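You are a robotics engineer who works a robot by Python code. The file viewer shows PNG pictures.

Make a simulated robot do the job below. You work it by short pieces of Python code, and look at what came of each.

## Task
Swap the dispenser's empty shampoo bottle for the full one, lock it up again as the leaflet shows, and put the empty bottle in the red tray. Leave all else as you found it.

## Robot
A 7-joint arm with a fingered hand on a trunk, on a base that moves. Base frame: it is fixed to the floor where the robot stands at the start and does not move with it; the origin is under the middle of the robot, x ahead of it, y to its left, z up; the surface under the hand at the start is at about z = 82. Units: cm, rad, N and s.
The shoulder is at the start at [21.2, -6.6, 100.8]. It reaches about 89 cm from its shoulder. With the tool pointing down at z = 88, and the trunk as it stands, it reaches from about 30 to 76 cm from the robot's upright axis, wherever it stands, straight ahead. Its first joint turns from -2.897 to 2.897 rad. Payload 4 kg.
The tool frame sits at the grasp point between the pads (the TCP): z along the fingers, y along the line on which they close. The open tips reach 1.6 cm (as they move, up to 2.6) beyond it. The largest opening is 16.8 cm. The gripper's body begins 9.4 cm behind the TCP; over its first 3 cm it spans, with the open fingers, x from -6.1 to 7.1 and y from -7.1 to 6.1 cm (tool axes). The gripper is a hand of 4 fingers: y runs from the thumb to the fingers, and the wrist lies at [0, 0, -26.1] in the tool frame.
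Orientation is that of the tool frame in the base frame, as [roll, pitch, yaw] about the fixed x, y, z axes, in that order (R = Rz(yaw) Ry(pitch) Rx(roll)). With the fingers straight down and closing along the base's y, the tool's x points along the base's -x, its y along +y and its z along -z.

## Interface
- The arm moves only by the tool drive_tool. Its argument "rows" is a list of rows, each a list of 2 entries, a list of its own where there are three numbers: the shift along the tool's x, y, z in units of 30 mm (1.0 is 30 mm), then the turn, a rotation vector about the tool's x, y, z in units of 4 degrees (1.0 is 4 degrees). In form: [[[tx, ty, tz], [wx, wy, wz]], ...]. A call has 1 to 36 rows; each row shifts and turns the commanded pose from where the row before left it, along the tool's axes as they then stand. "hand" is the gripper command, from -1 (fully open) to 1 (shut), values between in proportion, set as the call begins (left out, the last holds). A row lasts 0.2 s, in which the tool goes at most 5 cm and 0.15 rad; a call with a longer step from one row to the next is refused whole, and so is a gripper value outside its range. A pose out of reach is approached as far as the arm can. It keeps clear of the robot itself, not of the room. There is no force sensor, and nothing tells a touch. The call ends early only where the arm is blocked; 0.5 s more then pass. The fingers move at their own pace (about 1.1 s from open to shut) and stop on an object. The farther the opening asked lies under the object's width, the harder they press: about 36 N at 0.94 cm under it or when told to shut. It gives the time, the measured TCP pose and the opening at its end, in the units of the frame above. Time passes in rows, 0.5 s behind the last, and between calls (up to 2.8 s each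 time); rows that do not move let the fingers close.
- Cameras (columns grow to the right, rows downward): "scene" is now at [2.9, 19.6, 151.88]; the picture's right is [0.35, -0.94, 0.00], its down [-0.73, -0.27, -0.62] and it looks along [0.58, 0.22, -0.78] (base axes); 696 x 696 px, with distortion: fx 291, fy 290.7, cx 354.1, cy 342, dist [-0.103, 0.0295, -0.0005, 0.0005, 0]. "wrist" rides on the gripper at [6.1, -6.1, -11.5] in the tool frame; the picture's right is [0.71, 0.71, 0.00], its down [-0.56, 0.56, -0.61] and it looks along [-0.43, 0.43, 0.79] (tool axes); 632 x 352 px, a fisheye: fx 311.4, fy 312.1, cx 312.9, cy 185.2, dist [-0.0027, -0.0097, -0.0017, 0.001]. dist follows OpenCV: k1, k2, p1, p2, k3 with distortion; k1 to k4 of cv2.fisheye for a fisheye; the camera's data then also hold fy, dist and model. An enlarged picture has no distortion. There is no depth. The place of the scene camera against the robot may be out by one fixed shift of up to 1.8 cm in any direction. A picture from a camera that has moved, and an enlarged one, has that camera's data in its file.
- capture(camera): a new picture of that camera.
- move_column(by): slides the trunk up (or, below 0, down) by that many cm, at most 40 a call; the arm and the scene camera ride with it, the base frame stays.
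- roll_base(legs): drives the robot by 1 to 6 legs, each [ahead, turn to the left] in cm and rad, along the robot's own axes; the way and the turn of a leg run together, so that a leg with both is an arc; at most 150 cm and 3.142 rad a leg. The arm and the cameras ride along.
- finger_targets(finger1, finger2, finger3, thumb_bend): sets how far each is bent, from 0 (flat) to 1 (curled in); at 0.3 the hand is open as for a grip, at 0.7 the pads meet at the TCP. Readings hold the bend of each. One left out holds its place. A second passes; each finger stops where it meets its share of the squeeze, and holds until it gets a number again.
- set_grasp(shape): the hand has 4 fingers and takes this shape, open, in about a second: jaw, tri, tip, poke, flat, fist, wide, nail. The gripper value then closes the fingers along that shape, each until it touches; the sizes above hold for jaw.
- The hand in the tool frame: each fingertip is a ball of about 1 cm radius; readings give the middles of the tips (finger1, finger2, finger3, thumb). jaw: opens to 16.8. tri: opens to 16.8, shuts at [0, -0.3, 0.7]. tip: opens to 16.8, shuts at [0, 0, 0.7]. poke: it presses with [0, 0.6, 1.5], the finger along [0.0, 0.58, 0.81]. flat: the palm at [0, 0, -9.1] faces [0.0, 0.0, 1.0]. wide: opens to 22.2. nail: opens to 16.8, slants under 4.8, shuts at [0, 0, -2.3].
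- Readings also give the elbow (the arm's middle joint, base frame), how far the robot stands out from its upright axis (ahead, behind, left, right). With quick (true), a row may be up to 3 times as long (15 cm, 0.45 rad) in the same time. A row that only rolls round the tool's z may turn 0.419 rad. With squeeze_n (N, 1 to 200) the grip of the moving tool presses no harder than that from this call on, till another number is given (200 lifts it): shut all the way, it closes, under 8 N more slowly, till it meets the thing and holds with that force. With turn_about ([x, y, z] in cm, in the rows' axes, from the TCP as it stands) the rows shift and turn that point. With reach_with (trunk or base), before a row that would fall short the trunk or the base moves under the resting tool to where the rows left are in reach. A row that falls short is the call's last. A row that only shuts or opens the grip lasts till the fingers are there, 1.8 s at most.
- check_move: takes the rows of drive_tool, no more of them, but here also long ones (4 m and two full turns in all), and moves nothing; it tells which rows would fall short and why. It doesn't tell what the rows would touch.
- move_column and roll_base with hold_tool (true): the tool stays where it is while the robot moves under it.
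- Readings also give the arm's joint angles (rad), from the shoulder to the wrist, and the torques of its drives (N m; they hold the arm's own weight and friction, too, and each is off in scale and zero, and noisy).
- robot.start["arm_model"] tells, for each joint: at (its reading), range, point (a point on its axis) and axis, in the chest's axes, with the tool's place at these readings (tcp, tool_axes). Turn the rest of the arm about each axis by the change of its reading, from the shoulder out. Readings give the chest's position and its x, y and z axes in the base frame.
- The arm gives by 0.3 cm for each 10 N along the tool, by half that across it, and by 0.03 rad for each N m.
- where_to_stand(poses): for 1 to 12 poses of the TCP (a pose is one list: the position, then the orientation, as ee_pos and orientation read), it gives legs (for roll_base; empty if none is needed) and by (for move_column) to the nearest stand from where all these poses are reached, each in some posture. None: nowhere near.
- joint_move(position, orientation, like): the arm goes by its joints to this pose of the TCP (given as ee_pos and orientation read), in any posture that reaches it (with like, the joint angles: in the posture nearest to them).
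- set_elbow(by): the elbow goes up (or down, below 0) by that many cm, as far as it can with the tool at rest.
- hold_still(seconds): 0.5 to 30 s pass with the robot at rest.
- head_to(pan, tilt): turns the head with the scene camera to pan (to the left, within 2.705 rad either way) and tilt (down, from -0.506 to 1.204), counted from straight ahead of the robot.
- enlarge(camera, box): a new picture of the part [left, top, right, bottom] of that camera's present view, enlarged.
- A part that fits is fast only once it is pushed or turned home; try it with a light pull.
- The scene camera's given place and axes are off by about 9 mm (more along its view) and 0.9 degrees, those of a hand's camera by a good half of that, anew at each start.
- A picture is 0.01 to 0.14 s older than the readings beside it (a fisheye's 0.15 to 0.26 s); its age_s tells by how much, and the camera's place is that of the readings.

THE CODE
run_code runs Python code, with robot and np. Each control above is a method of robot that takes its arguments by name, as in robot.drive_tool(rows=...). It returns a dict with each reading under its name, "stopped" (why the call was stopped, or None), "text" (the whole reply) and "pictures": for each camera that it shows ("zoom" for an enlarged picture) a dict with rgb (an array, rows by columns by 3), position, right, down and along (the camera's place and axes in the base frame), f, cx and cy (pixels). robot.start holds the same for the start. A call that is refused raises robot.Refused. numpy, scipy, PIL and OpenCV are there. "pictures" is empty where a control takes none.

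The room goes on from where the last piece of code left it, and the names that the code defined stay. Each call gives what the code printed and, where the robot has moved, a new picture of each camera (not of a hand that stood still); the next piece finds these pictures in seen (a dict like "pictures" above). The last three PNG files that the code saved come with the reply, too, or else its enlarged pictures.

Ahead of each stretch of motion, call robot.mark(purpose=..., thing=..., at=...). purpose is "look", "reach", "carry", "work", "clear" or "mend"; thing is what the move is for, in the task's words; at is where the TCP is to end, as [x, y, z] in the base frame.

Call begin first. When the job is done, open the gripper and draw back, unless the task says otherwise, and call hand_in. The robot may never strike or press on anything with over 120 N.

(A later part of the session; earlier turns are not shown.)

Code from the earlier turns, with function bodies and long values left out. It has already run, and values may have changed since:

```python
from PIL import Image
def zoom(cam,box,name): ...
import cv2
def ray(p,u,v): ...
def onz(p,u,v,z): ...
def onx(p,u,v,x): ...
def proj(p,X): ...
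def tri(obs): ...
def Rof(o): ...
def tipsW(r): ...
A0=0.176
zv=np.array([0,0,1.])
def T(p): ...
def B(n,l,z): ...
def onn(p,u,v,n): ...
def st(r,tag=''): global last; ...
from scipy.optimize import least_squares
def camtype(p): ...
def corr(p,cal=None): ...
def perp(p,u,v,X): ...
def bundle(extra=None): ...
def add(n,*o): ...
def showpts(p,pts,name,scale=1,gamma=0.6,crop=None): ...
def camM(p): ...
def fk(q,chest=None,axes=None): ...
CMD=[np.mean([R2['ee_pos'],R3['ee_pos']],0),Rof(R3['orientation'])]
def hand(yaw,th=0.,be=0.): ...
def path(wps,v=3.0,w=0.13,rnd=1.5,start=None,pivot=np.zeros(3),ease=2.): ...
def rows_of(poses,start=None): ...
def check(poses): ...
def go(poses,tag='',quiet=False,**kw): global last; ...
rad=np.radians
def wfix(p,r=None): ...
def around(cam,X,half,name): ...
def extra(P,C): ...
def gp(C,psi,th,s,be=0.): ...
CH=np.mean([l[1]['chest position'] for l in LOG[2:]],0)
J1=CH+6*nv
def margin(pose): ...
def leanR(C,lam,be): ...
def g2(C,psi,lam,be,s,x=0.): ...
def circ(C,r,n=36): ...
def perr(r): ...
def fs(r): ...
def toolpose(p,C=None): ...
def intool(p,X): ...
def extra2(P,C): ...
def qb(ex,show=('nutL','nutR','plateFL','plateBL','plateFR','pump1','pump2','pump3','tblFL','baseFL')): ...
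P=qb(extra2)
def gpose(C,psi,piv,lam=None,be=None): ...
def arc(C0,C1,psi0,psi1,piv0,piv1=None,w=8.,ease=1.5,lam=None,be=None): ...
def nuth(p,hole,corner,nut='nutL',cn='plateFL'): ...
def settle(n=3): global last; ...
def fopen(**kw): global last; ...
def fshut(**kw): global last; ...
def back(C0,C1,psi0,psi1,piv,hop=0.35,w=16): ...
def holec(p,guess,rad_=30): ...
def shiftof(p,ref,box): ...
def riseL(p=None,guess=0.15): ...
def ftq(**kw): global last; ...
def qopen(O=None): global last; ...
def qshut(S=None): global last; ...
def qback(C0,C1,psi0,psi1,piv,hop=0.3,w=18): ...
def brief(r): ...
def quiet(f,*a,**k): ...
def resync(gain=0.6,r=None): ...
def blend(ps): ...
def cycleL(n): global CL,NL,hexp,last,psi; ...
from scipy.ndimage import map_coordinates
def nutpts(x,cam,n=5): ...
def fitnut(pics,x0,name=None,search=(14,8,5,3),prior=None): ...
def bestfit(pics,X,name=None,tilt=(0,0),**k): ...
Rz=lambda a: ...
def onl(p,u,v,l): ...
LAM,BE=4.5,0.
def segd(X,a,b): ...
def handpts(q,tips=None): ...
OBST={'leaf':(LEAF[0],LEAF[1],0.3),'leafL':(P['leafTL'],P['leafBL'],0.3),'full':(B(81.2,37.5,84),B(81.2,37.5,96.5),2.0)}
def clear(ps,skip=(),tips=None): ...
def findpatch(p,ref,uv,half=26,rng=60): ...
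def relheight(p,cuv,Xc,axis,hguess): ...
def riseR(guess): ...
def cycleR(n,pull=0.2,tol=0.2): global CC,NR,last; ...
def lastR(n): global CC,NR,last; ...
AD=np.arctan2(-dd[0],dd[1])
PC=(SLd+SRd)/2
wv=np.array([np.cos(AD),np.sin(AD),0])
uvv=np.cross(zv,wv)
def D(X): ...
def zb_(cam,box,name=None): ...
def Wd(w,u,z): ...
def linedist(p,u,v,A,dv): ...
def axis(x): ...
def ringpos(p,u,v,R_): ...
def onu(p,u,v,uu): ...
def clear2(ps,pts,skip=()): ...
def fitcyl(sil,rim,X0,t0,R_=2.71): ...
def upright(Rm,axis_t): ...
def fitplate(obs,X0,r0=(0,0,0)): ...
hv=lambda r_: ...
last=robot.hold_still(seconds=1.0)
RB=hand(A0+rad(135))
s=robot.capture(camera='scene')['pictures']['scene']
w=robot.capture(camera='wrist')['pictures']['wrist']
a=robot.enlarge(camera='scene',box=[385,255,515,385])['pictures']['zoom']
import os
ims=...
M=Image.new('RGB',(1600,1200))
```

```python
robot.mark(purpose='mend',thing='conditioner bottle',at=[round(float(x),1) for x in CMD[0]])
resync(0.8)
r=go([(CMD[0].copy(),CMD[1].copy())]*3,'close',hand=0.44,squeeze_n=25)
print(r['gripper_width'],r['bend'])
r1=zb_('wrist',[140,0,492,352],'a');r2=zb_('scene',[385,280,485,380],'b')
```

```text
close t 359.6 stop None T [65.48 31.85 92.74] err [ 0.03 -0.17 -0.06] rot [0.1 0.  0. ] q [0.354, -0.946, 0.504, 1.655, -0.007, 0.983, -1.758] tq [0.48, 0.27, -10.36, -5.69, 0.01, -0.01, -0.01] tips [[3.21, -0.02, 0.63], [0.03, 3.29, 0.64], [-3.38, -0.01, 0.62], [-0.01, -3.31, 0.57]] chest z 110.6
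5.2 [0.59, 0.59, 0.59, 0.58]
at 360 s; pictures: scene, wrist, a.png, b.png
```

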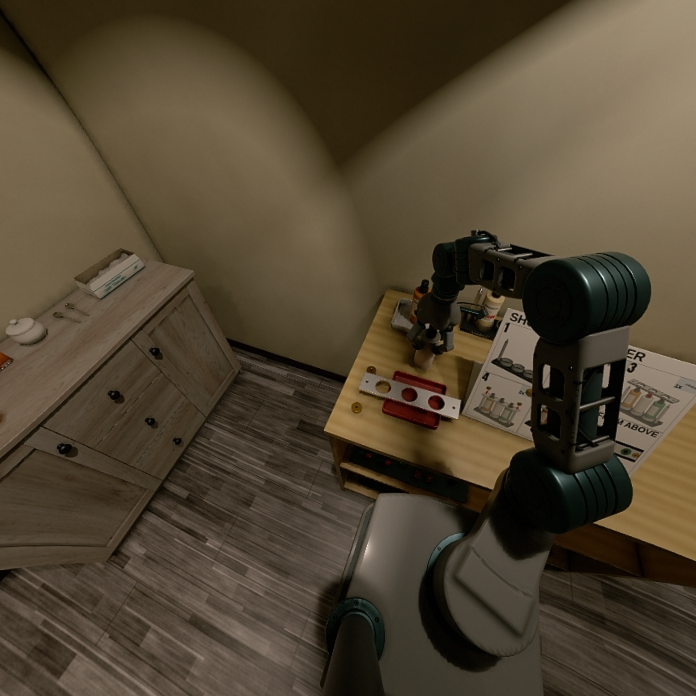

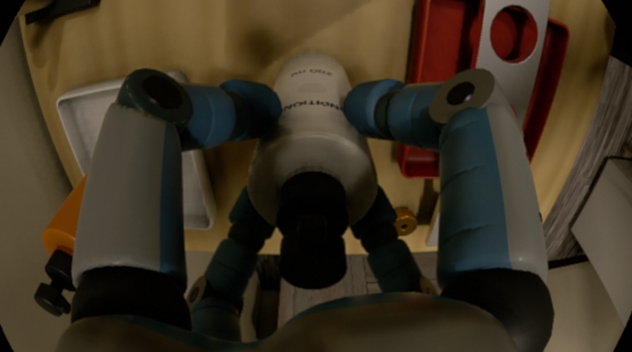

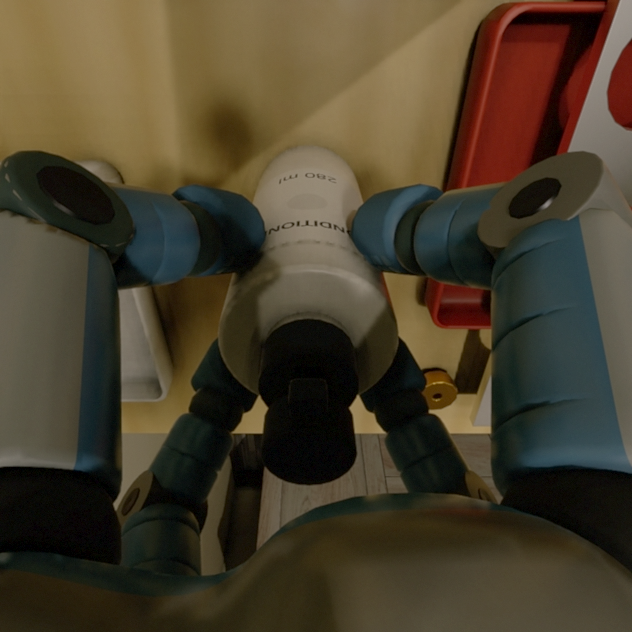

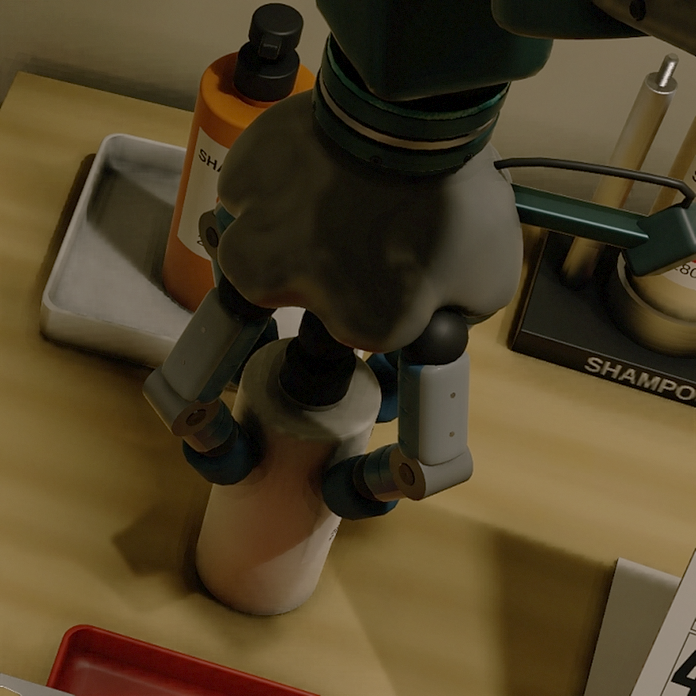

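```python
FOOT=np.array([0,0,10.9])
def cuppose(u,zfoot,lam,w=-0.1,foot=None,psi=45):
    C=Wd(w,u,zfoot);Rm=leanR(C,lam,0)@hand(AD+rad(psi));return (C-Rm@(FOOT if foot is None else foot),Rm)
for zf,lam in [(83.45,0),(83.45,1),(85.5,1),(86.5,1.5),(87,2),(88,3)]:
    print(zf,lam,round(margin(cuppose(-0.2,zf,lam)),2),round(margin(cuppose(7.0,zf,lam)),2))
pH=cuppose(-0.2,86.7,1.5)
wps=[(B(65.8,32.4,98),RB),(B(68,31,102.5),hand(A0+rad(120))),(B(76.5,21,102.5),hand(A0+rad(70))),(B(77.8,10.8,101.5),hand(AD+rad(45))),(pH[0]+zv*0.9-wv*2.0,pH[1],2.),(pH[0],pH[1],1.2)]
ps=path(wps,v=3.2,w=0.14,rnd=1.5)
tp=np.array(last['fingertips'])
def hpts(rk=6.6):
    return [(t+[0,0,0.1],1.3) for t in np.array(last['fingertips'])]+[(np.array(a,float),1.4) for a in ([rk,0,-3.8],[-rk,0,-3.8],[0,rk,-3.8],[0,-rk,-3.8])]+[(np.array([0,0,z]),7.3) for z in(-15,-17)]+[(np.array([0,0,-26.]),7.5),(np.array([7,-7,-12.5]),3.)]
BP=[(np.array([0,0,z]),2.75) for z in (1,3,5,7,8.2)]
clear2(ps,hpts(),skip=('cond','condp','p2'));clear2(ps,BP,skip=('cond','condp','p2'))
print([round(margin(p),1) for p in ps]);check(ps)
```

```text
83.45 0 1.2 0.76
83.45 1 1.84 1.41
85.5 1 1.43 1.0
86.5 1.5 1.52 1.09
87 2 1.72 1.29
88 3 2.12 1.68
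{'leaf': (1.4, 1), 'leafL': (1.2, 0), 'full': (7.9, 0), 'p1': (2.3, 17), 'p3': (2.1, 18), 'post1': (6.6, 10), 'post2': (7.2, 18), 'b1': (2.2, 19), 'b3': (2.2, 19), 'fullbody': (8.0, 0), 'leafback': (1.4, 1), 'wall': 2.7}
{'leaf': (8.9, 8), 'leafL': (8.6, 8), 'full': (9.8, 5), 'p1': (3.3, 20), 'p3': (3.0, 20), 'post1': (6.2, 11), 'post2': (8.1, 20), 'b1': (1.7, 20), 'b3': (1.7, 20), 'fullbody': (8.9, 5), 'leafback': (4.7, 11), 'wall': 6.7}
[np.float64(18.0), np.float64(17.3), np.float64(16.2), np.float64(14.8), np.float64(13.6), np.float64(12.6), np.float64(11.7), np.float64(10.7), np.float64(9.7), np.float64(8.7), np.float64(7.9), np.float64(7.5), np.float64(7.3), np.float64(7.0), np.float64(6.4), np.float64(5.6), np.float64(4.5), np.float64(3.5), np.float64(2.4), np.float64(1.7), np.float64(1.5)]
21 every row is in reach
fingertips at the last pose, as now bent (base frame): [[79.4, 26.2, 97.1], [84.0, 26.7, 97.2], [84.5, 22.0, 97.2], [79.8, 21.6, 97.2]]
at 360 s; pictures: scene, wrist
```

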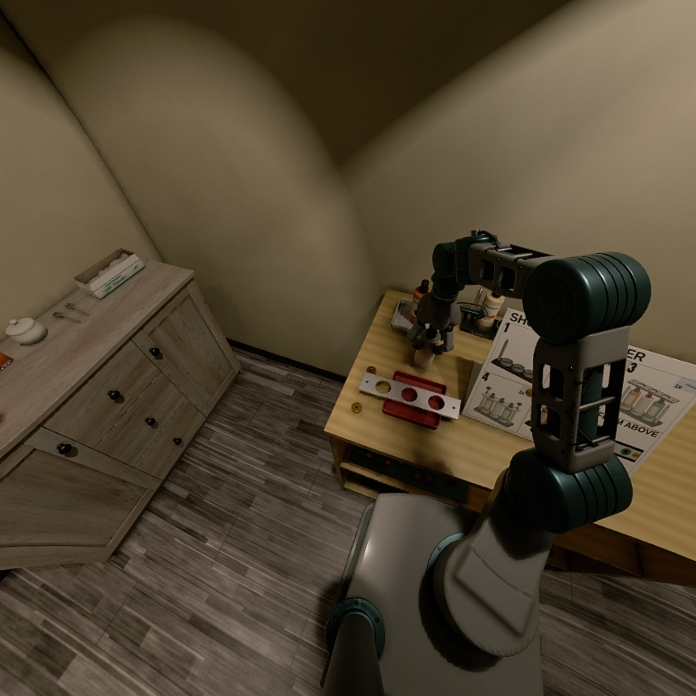

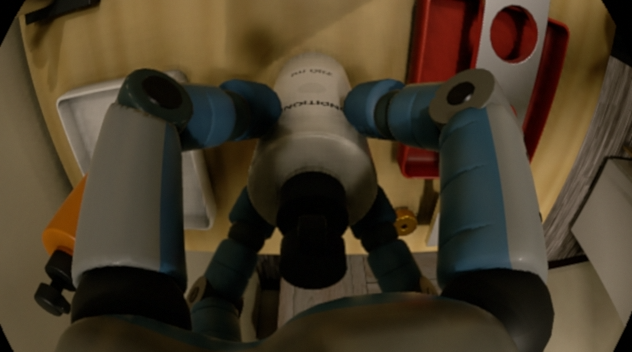

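```python
robot.mark(purpose='mend',thing='conditioner bottle',at=[round(float(x),1) for x in pH[0]])
r=go(ps,'carry')
r3=around('wrist',Wd(-2.5,-0.2,86),60,'a');r4=around('scene',Wd(0,-0.2,90),50,'b')
```

```text
carry t 364.3 stop None T [84.79  9.5  97.79] err [0.03 0.08 0.19] rot [-0.2 -0.3 -0. ] q [0.201, -0.178, 0.953, 0.707, 0.042, 1.449, -0.771] tq [0.36, 0.02, -13.64, -6.88, 0.15, -0.06, -0.04] tips [[3.21, -0.02, 0.63], [0.03, 3.29, 0.64], [-3.38, -0.01, 0.62], [-0.01, -3.31, 0.57]] chest z 110.6
a [255, 0, 375, 114] predicted at [308.4 336.3] f 1388.2
b [462, 266, 562, 366] predicted at [339.7 358.8] f 1840.2
at 364 s; pictures: scene, wrist, a.png, b.png
```

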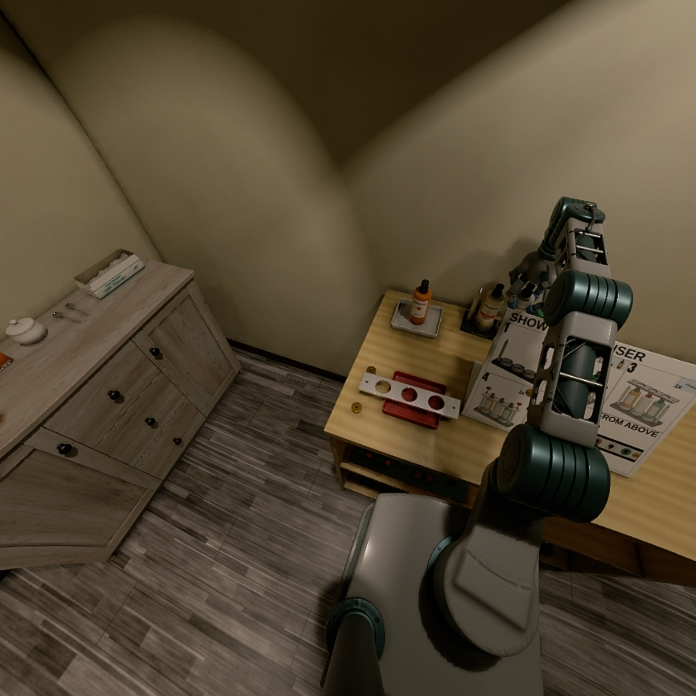

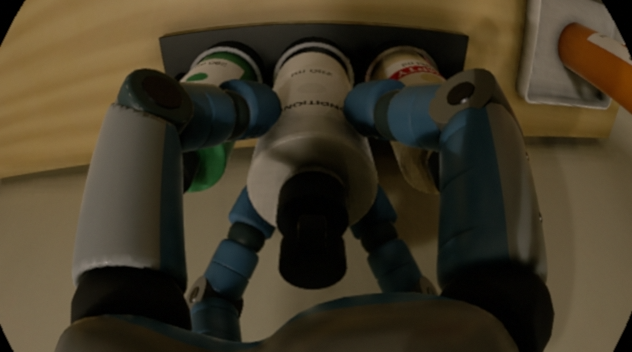

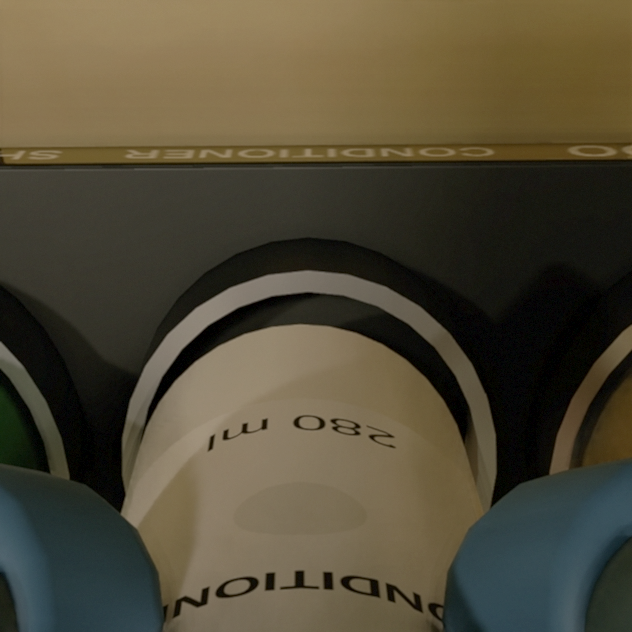

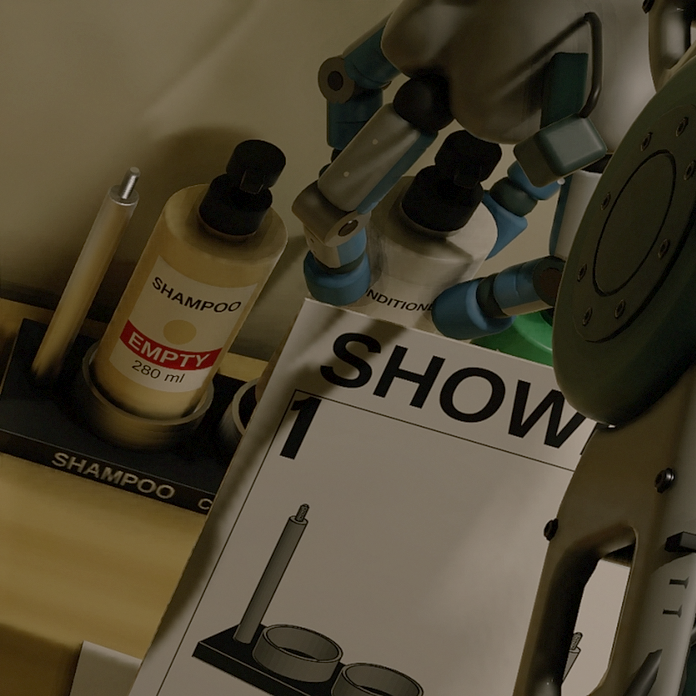

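```python
def fitring(p,C,R_,a0,a1,sign,S=(14,8,5),freez=False,draw=None,n=31):
    "arc of radius R_ about C; angles from the front (-wv), + to the left; sign: + if brighter inside"
    q=corr(p);im=cv2.GaussianBlur(((p['rgb']/255.)**0.6).mean(2),(0,0),1.2);C=np.array(C,float)
    an=rad(np.linspace(a0,a1,n)) if np.ndim(a0)==0 else rad(np.array(a0));dirs=-np.cos(an)[:,None]*wv+np.sin(an)[:,None]*uvv
    for s_ in S:
        uv=proj(q,C+R_*dirs);nr=proj(q,C+(R_+0.02)*dirs)-uv;nr/=np.linalg.norm(nr,axis=1)[:,None]
        s=np.arange(-s_-1,s_+1.01,0.25);tg=[];st=[]
        for a,b in zip(uv,nr):
            g=a+s[:,None]*b;c=map_coordinates(im,[g[:,1],g[:,0]],order=1,mode='nearest');d=sign*(c[:-8]-c[8:]);j=np.argmax(d);tg.append(a+s[j+4]*b);st.append(d[j])
        tg=np.array(tg);ok=np.array(st)>0.012
        def f(x):
            z=x[2] if freez else C[2]
            return [np.linalg.norm((onz(q,u,v,z)-[x[0],x[1],z])[:2])-R_ for u,v in tg[ok]]
        so=least_squares(f,C,loss='cauchy',f_scale=0.02);C=so.x.copy()
    print('ring',R_,'D',D(C).round(2),'n',ok.sum(),'res',np.median(np.abs(so.fun)).round(3))
    if draw is not None: draw+=list(tg[ok])
    return C
def drawpts(p,pts,name):
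    im=(255*(p['rgb']/255.)**0.6).astype(np.uint8).copy()
    for u,v in pts: cv2.circle(im,(int(round(u)),int(round(v))),1,(0,255,0),-1)
    Image.fromarray(im).resize((948,948)).save(name+'.png')
q=corr(r3)
for z in (85.5,): print(D(onz(q,308,270,z)),D(onz(q,308,293,z)),D(onz(q,123,460,z)),D(onz(q,497,470,z)))
ft=np.array(last['ee_pos'])+Rof(last['orientation'])@FOOT;print('foot pred',D(ft),D(onz(q,308,324,ft[2]+0.1)))
dr=[]
Co=fitring(r3,Wd(-0.1,-0.2,85.5),3.15,-85,85,1,draw=dr);Ci=fitring(r3,Co,2.82,-60,60,-1,draw=dr);Cz=fitring(r3,Co,3.15,-90,90,1,S=(5,),freez=True)
Cb=fitring(r3,ft+zv*0.1,2.7,-55,55,1,draw=dr);Cbz=fitring(r3,Cb,2.7,-65,65,1,S=(5,),freez=True)
drawpts(r3,dr,'a')
```

```text
[-3.34  -0.211 85.5  ] [-3.007 -0.211 85.5  ] [-0.365 -3.34  85.5  ] [-0.221  3.006 85.5  ]
foot pred [-0.009 -0.155 86.896] [-2.948 -0.2   86.996]
ring 3.15 D [-0.19 -0.19 85.5 ] n 31 res 0.011
ring 2.82 D [-0.2  -0.19 85.5 ] n 31 res 0.004
ring 3.15 D [-0.24 -0.19 85.76] n 31 res 0.004
ring 2.7 D [-0.25 -0.29 87.  ] n 31 res 0.003
ring 2.7 D [-0.27 -0.29 87.06] n 31 res 0.002
at 364 s; pictures: a.png
```

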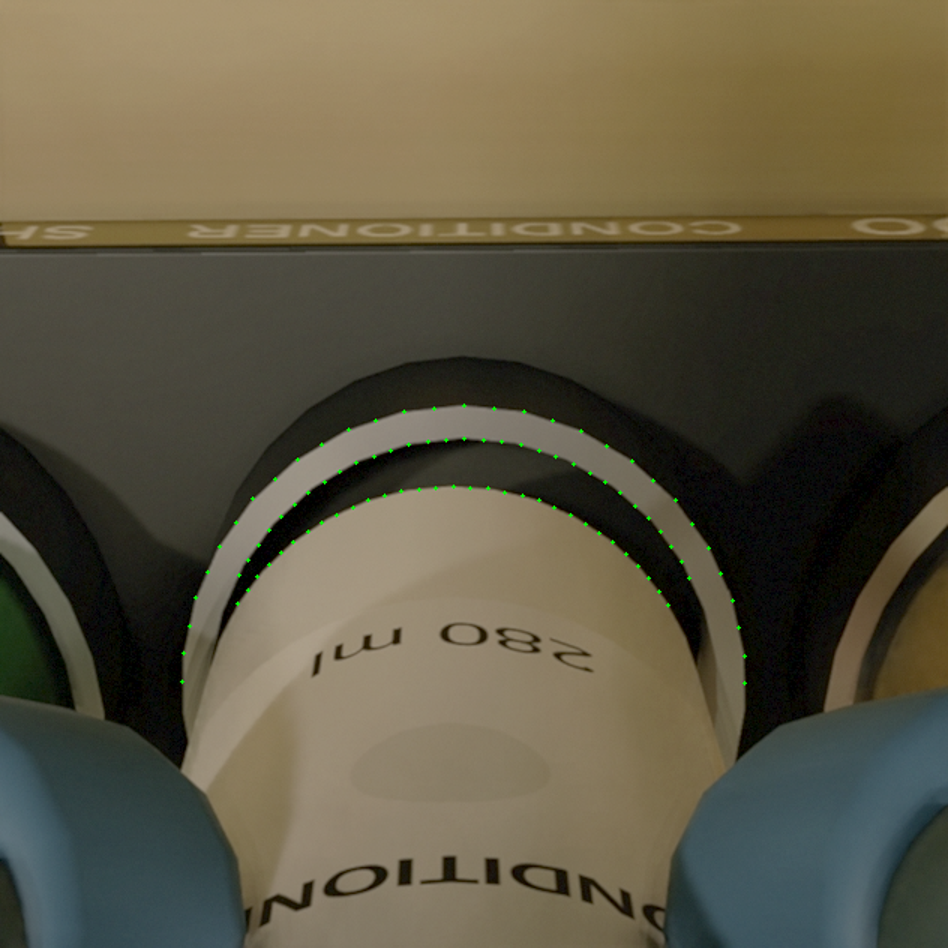

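```python
f0=CMD[0]+CMD[1]@FOOT;dl=(Co-Cb)*[1,1,0]
Rf=leanR(f0,-0.9,0)@CMD[1]
ps=path([(f0+dl-zv*0.7,CMD[1],0.5),(f0+dl-zv*3.4,Rf,0.6)],pivot=FOOT,rnd=0.3,ease=1.5)
print(len(ps),margin(ps[-1]))
robot.mark(purpose='mend',thing='conditioner bottle',at=[round(float(x),1) for x in ps[-1][0]])
r=go(ps,'down')
r5=around('wrist',Wd(-2.5,-0.2,86),70,'a');r6=around('scene',Wd(0,-0.2,90),50,'b')
```

```text
8 1.5555059245520653
down t 366.4 stop None T [85.14  9.51 94.44] err [0.14 0.01 0.24] rot [-0.1  0.   0.2] q [0.188, -0.161, 1.035, 0.674, 0.024, 1.422, -0.761] tq [0.14, -0.07, -14.1, -6.42, 0.12, -0.03, -0.04] tips [[3.21, -0.02, 0.63], [0.03, 3.29, 0.64], [-3.38, -0.01, 0.62], [-0.01, -3.31, 0.57]] chest z 110.6
a [241, 0, 381, 136] predicted at [320.1 344.7] f 1186.7
b [462, 267, 562, 367] predicted at [339.9 352.2] f 1841.8
at 366 s; pictures: scene, wrist, a.png, b.png
```

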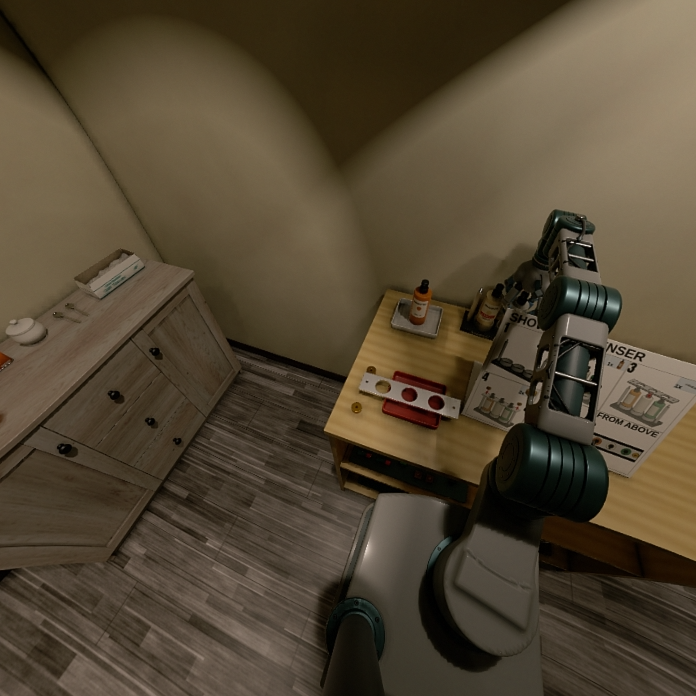

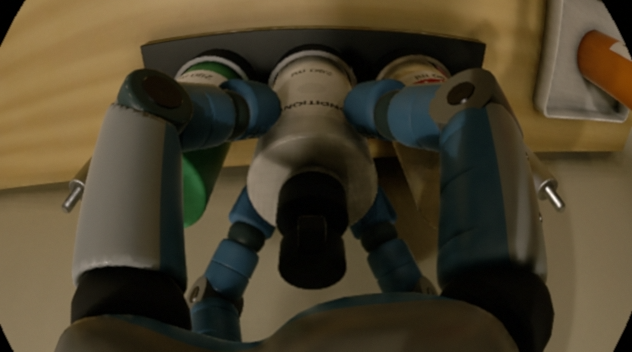

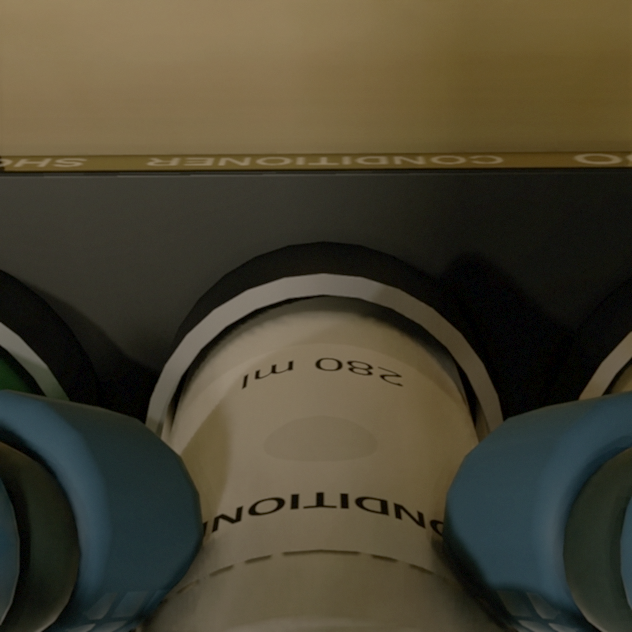

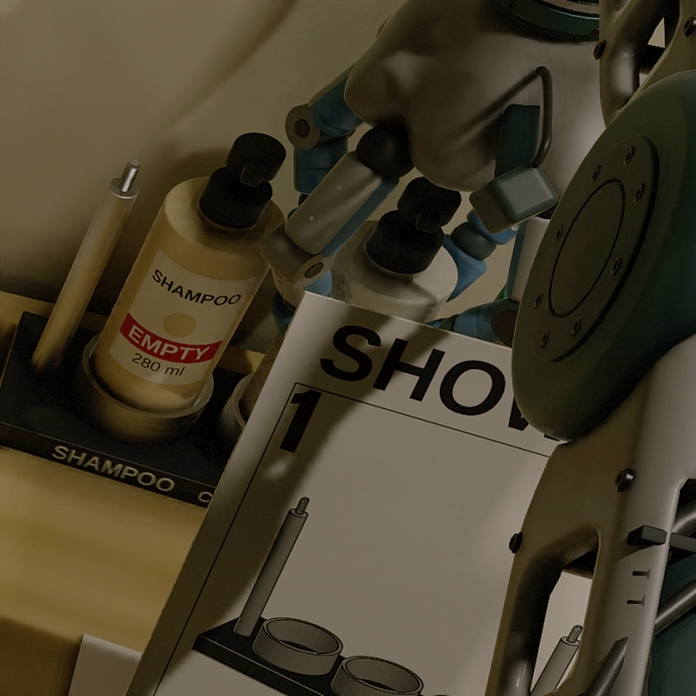

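```python
G2=np.array(last['ee_pos']);print(D(G2))
resync(0.7)
pE=cuppose(7.03,83.55,0.6,w=-0.02)
print(D(pE[0]),margin(pE))
Rl=lambda X,lam:leanR(X,lam,0)@hand(AD+rad(45))
a=CMD[0]+zv*5.6;b=pE[0]+zv*5.6
ps=[(CMD[0].copy(),CMD[1].copy())]*3+path([(a,Rl(a,2.5)),(b,Rl(b,2.5)),pE],v=2.2,rnd=1.2)
print([round(margin(p),1) for p in ps],[D(p[0]).round(1).tolist() for p in ps])
to=np.array([[5.6,0,.7],[0,5.6,.7],[-5.6,0,.7],[0,-5.6,.7]])
OBST['b2']=(Wd(-0.1,-0.2,85),Wd(-0.1,-0.2,93.5),2.72)
clear(ps,skip=('cond','condp'),tips=to)
```

```text
[-0.015 -0.084 94.44 ]
[-0.133  7.017 94.449] 1.0511401697226859
[np.float64(1.4), np.float64(1.4), np.float64(1.4), np.float64(1.4), np.float64(1.3), np.float64(1.2), np.float64(1.1), np.float64(0.9), np.float64(0.8), np.float64(0.8), np.float64(0.8), np.float64(1.0), np.float64(1.0), np.float64(1.1)] [[-0.1, -0.1, 94.4], [-0.1, -0.1, 94.4], [-0.1, -0.1, 94.4], [-0.1, -0.1, 94.9], [-0.1, -0.1, 96.4], [-0.1, -0.0, 98.4], [-0.1, 0.7, 99.7], [-0.1, 2.5, 100.0], [-0.1, 4.5, 100.0], [-0.1, 6.2, 99.7], [-0.1, 6.9, 98.4], [-0.1, 7.0, 96.5], [-0.1, 7.0, 95.0], [-0.1, 7.0, 94.4]]
{'leaf': (5.6, 11), 'leafL': (5.6, 11), 'full': (11.5, 13), 'p1': (-0.9, 13), 'p2': (-1.0, 0), 'p3': (1.9, 0), 'post1': (1.6, 13), 'post2': (6.0, 0), 'b1': (0.8, 0), 'b3': (0.9, 0), 'fullbody': (11.6, 13), 'leafback': (5.4, 13), 'b2': (0.9, 13), 'wall': 1.6}
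at 366 s; pictures: none, as the robot has not moved
```

```python
robot.mark(purpose='reach',thing='empty shampoo bottle',at=[round(float(x),1) for x in pE[0]])
r=go(ps,'hop',hand=hv(5.5))
r7=zb_('wrist',[140,0,492,352],'a');r8=around('scene',Wd(0,3,90),50,'b')
print(D(r['ee_pos']))
```

```text
hop t 370.4 stop None T [85.68 16.51 94.38] err [ 0.1  -0.09 -0.07] rot [-0.2 -0.4 -0.1] q [0.115, -0.199, 1.065, 0.625, 0.03, 1.436, -0.651] tq [0.67, 0.11, -13.22, -5.44, -0.08, 0.0, 0.09] tips [[5.5, 0.02, 0.69], [0.01, 5.46, 0.76], [-5.44, 0.08, 0.67], [-0.02, -5.48, 0.73]] chest z 110.69
b [452, 264, 552, 364] predicted at [336.6 352.8] f 1857.0
[-0.024  6.94  94.38 ]
at 370 s; pictures: scene, wrist, a.png, b.png
```

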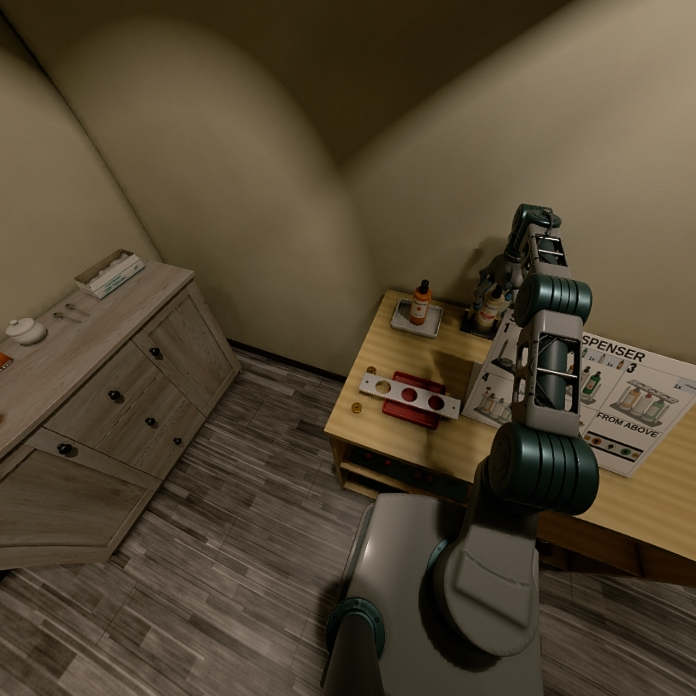

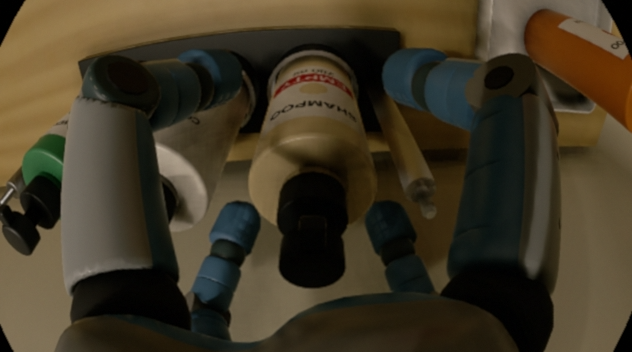

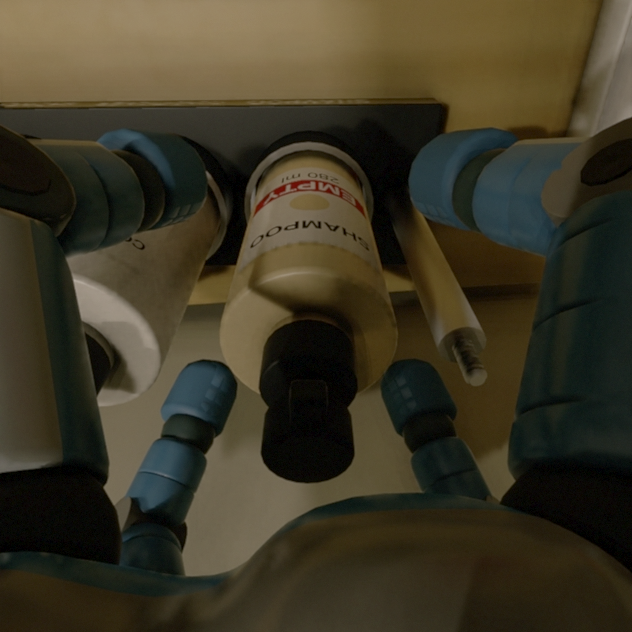

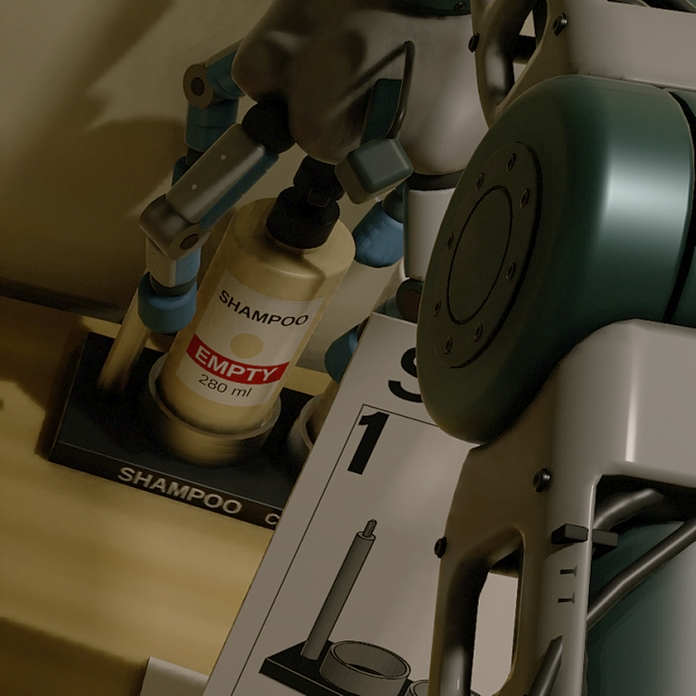

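```python
robot.mark(purpose='reach',thing='empty shampoo bottle',at=[round(float(x),1) for x in CMD[0]])
resync(0.7)
r=go([(CMD[0].copy(),CMD[1].copy())]*3,'close',hand=0.44,squeeze_n=25);print(r['gripper_width'])
GE=(np.array(r['ee_pos']),Rof(r['orientation']));print(D(GE[0]))
r9=around('wrist',Wd(-2.5,7,86),70,'a')
dr=[];Co1=fitring(r9,Wd(-0.2,7.0,85.5),3.15,-70,70,1,draw=dr);drawpts(r9,dr,'b')
FE=CMD[0]+CMD[1]@FOOT
R45=hand(AD+rad(45));SE=B(66.5,33,81.85)
a=FE+zv*2.6;b=FE+zv*5.2-wv*1.0
wps=[(a,Rl(a,1.2),1.2),(b,Rl(b,2.5),2.5),(B(79.5,17.6,89.8),R45),(B(74,25,89.3),R45),(SE+zv*4,R45),(SE+zv*0.9,R45,2.),(SE-zv*0.05,R45,0.7)]
ps=path(wps,v=3.4,pivot=FOOT,rnd=1.0)
print(len(ps),[round(float(margin(p)),1) for p in ps],[D(p[0]+p[1]@FOOT).round(2).tolist() for p in ps[:7]])
clear2(ps,hpts(),skip=('cond','condp','p1','b1'));clear2(ps,BP,skip=('cond','condp','p1','b1'))
```

```text
close t 372.1 stop None T [85.68 16.47 94.39] err [ 0.02 -0.07 -0.01] rot [-0.1 -0.2 -0. ] q [0.117, -0.199, 1.063, 0.625, 0.026, 1.436, -0.649] tq [0.38, 0.26, -13.31, -5.98, -0.01, 0.03, 0.0] tips [[3.35, 0.06, 0.53], [-0.01, 3.28, 0.6], [-3.36, -0.05, 0.58], [0.01, -3.3, 0.47]] chest z 110.69
5.27
[-0.028  6.9   94.39 ]
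a [243, 0, 383, 134] predicted at [319.5 343.6] f 1203.9
ring 3.15 D [-0.24  6.94 85.5 ] n 31 res 0.007
16 [1.1, 1.0, 0.9, 1.9, 3.4, 5.2, 7.3, 9.0, 10.8, 12.6, 14.4, 15.8, 16.5, 16.8, 16.8, 16.9] [[0.09, 6.96, 83.8], [0.09, 6.96, 84.7], [-0.02, 6.96, 86.02], [-0.85, 6.99, 87.87], [-3.24, 7.23, 89.13], [-6.24, 8.08, 89.64], [-8.63, 10.25, 89.6]]
{'leaf': (2.5, 5), 'leafL': (2.5, 5), 'full': (5.9, 10), 'p2': (2.0, 3), 'p3': (7.8, 0), 'post1': (1.1, 3), 'post2': (12.8, 0), 'b3': (7.7, 0), 'fullbody': (6.4, 15), 'leafback': (1.6, 7), 'b2': (1.3, 0), 'wall': 1.6}
{'leaf': (10.8, 7), 'leafL': (10.1, 8), 'full': (9.3, 9), 'p2': (2.9, 2), 'p3': (10.1, 2), 'post1': (1.3, 0), 'post2': (15.2, 2), 'b3': (8.9, 2), 'fullbody': (8.2, 9), 'leafback': (5.3, 7), 'b2': (1.7, 2), 'wall': 5.9}
at 372 s; pictures: scene, wrist, a.png, b.png
```

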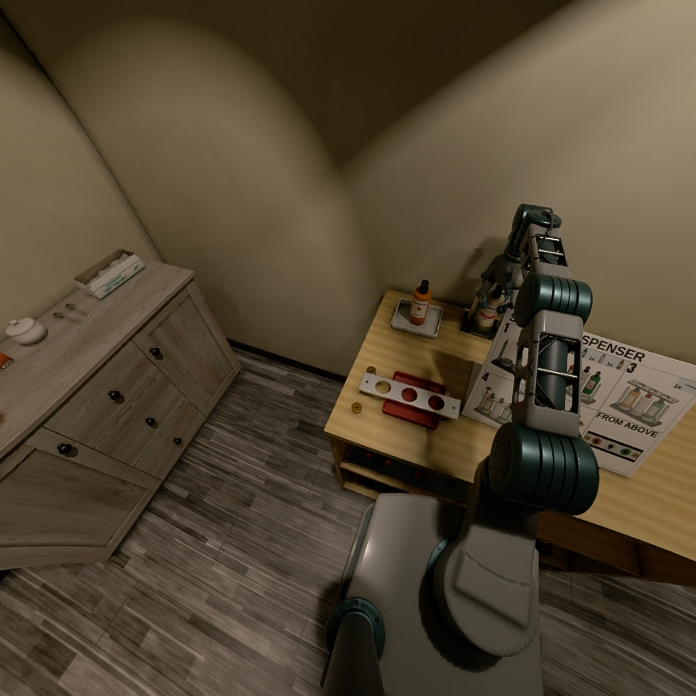

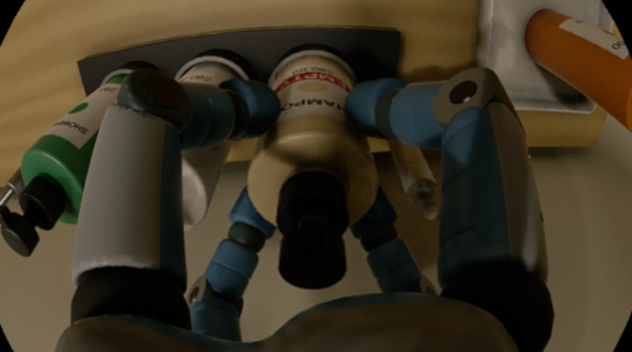

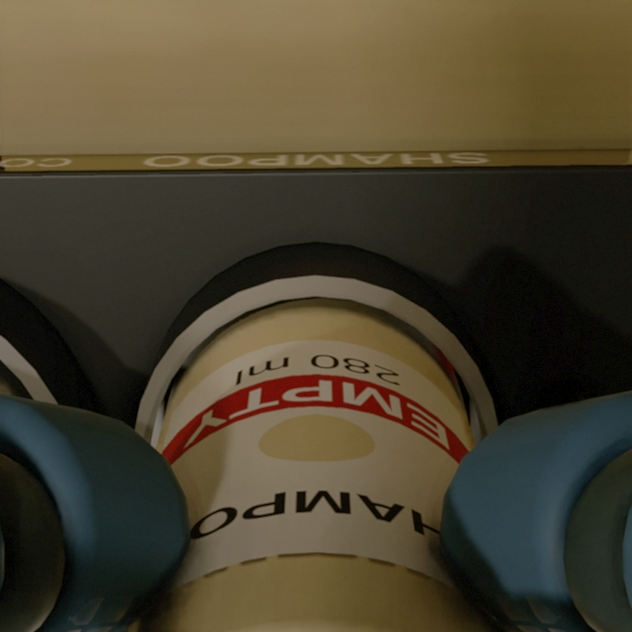

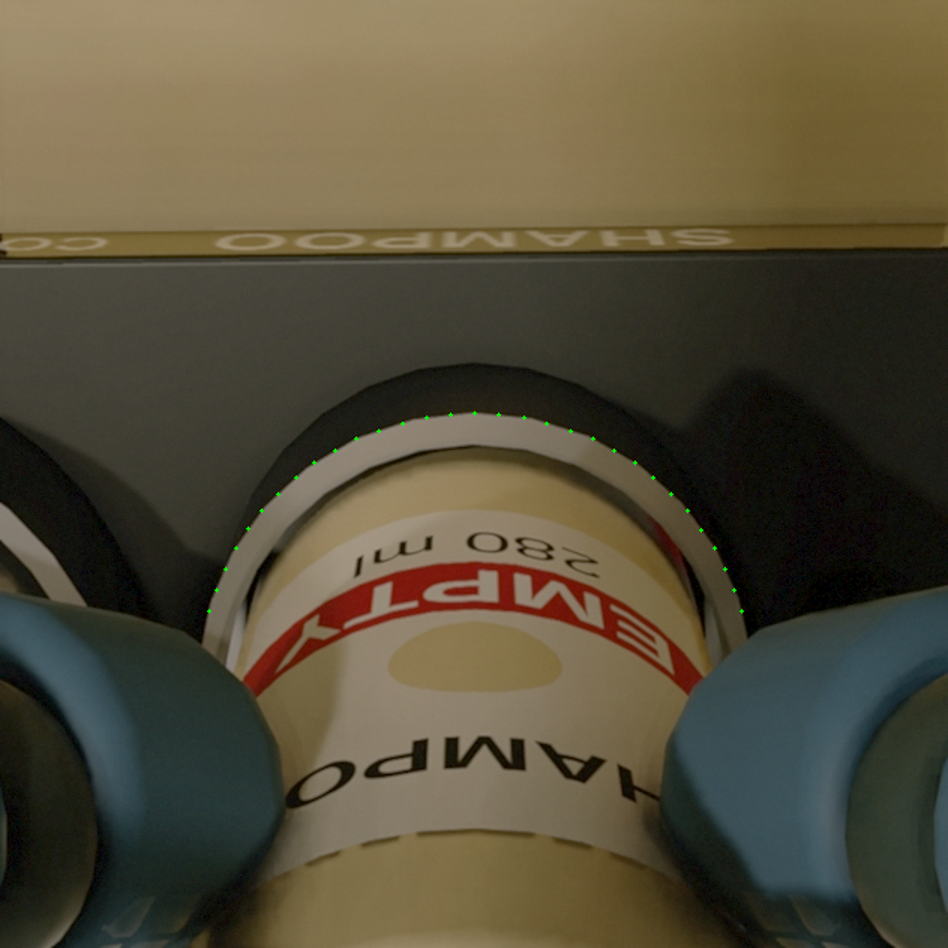

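```python
RE=CMD[1].copy()
a=FE+zv*3.0;b=FE+zv*5.4-wv*0.9
wps=[(a,Rl(a,1.3),1.1),(b,Rl(b,2.5),2.2),(B(79.5,17.6,90.2),RE),(B(74,25,90),RE),(SE+zv*4,RE),(SE+zv*0.9,RE,2.),(SE-zv*0.05,RE,0.6)]
ps=path(wps,v=3.2,pivot=FOOT,rnd=1.0)
clear2(ps,hpts(),skip=('cond','condp','p1','b1'))
robot.mark(purpose='carry',thing='empty shampoo bottle',at=[round(float(x),1) for x in ps[-1][0]])
r=go(ps,'carry')
s1=around('scene',SE+zv*6,45,'a');s2=around('wrist',B(80.95,37.47,90),130,'b')
```

```text
{'leaf': (2.5, 6), 'leafL': (2.5, 6), 'full': (6.2, 11), 'p2': (2.0, 4), 'p3': (7.8, 1), 'post1': (1.2, 3), 'post2': (12.8, 0), 'b3': (7.7, 0), 'fullbody': (6.6, 17), 'leafback': (1.7, 8), 'b2': (1.3, 0), 'wall': 1.6}
carry t 376.2 stop None T [66.26 33.08 92.82] err [-0.09  0.07  0.12] rot [ 0.   0.4 -0.1] q [0.239, -0.824, 0.497, 1.67, 0.01, 0.967, -0.129] tq [0.11, 0.61, -9.52, -5.4, 0.07, -0.05, -0.05] tips [[3.35, 0.06, 0.53], [-0.01, 3.28, 0.6], [-3.36, -0.05, 0.58], [0.01, -3.3, 0.47]] chest z 110.63
a [379, 300, 469, 390] predicted at [344.1 353.7] f 2200.4
b [248, 159, 508, 352] predicted at [270.4 345.7] f 593.1
at 376 s; pictures: scene, wrist, a.png, b.png
```

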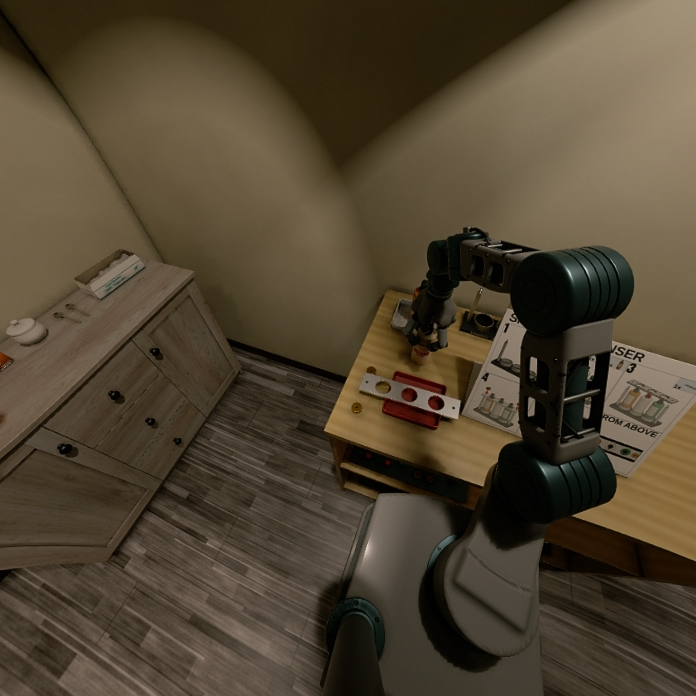

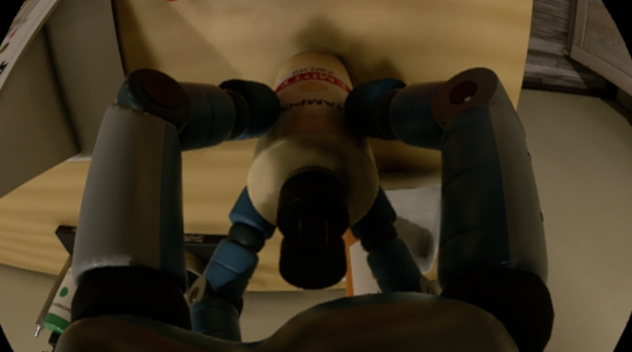

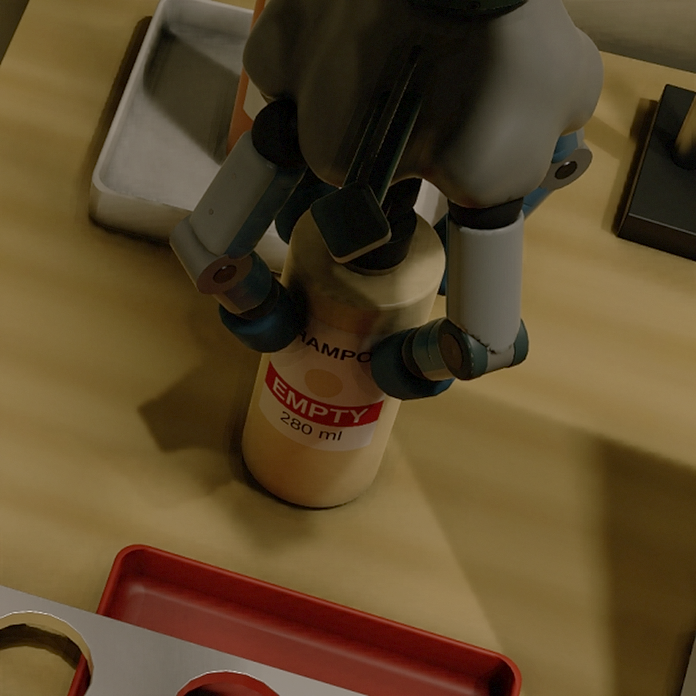

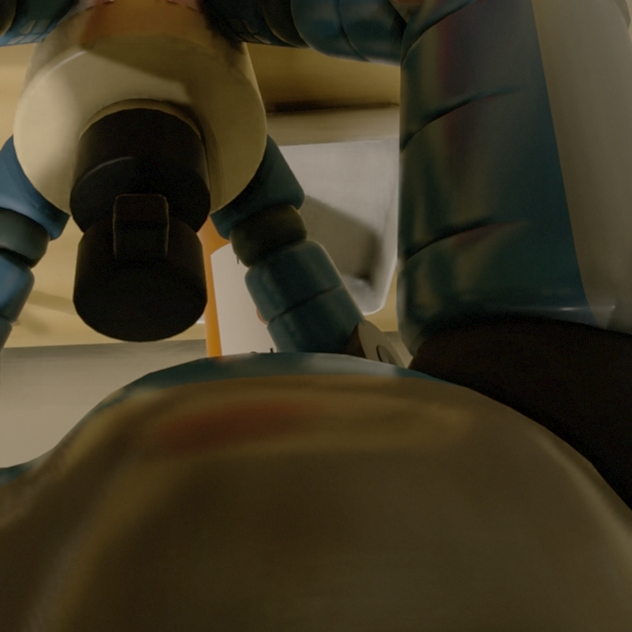

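```python
resync(0.7)
GF=B(81.0,37.47,93.0);RFl=hand(A0+rad(45))
ps=[(CMD[0].copy(),CMD[1].copy())]*3+path([(CMD[0]+zv*8.6,CMD[1]),(GF+zv*8.6,leanR(GF,2,0)@RFl),(GF,RFl,2.5)],v=3.2,rnd=1.2)
print([round(float(margin(p)),1) for p in ps],[T(p[0]).round(1).tolist() for p in ps])
OBST['cond']=(SE+zv*2.5,SE+zv*10,2.72);OBST['condp']=(SE+zv*10,SE+zv*14.7,1.5)
tipsO=[(t+[0,0,0.1],1.3) for t in to]+[(np.array(a,float),1.4) for a in ([7.6,0,-3.8],[-7.6,0,-3.8],[0,7.6,-3.8],[0,-7.6,-3.8])]+[(np.array([7,-7,-12.5]),3.)]
clear2(ps,tipsO,skip=('p1','b1'))
assert min(margin(p) for p in ps)>0.7
robot.mark(purpose='reach',thing='full shampoo bottle',at=[round(float(x),1) for x in GF])
r=go(ps,'hop',hand=hv(5.6))
s3=zb_('wrist',[140,0,492,352],'a');s4=around('scene',B(74,35,88),50,'b')
```

```text
[17.3, 17.3, 17.3, 17.2, 16.7, 15.9, 14.1, 11.3, 8.3, 5.2, 2.4, 1.1, 1.2, 1.5, 1.6, 1.7] [[66.3, 33.1, 92.8], [66.3, 33.1, 92.8], [66.3, 33.1, 92.8], [66.3, 33.1, 93.6], [66.3, 33.1, 96.0], [66.4, 33.1, 99.0], [67.6, 33.4, 101.0], [70.2, 34.2, 101.4], [73.3, 35.2, 101.5], [76.3, 36.1, 101.5], [79.2, 36.9, 101.4], [80.8, 37.4, 100.3], [81.0, 37.5, 98.0], [81.0, 37.5, 95.5], [81.0, 37.5, 93.6], [81.0, 37.5, 93.0]]
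{'leaf': (10.4, 5), 'leafL': (8.3, 0), 'full': (1.7, 9), 'p2': (19.4, 8), 'p3': (25.6, 3), 'post1': (8.5, 15), 'post2': (30.0, 0), 'b3': (24.5, 0), 'fullbody': (1.6, 15), 'leafback': (8.5, 0), 'cond': (1.4, 0), 'condp': (1.9, 7), 'b2': (18.7, 0), 'wall': 6.6}
hop t 380.7 stop None T [81.17 37.34 92.97] err [ 0.17 -0.13 -0.03] rot [-0.1  0.1 -0.1] q [-0.159, -0.232, 1.054, 0.689, -0.005, 1.398, -0.389] tq [0.59, -0.11, -13.07, -5.49, -0.13, -0.08, 0.05] tips [[5.65, 0.02, 0.78], [-0.04, 5.61, 0.73], [-5.61, -0.01, 0.69], [0.01, -5.63, 0.66]] chest z 110.58
b [372, 275, 472, 375] predicted at [347.8 350.1] f 1976.1
at 381 s; pictures: scene, wrist, a.png, b.png
```

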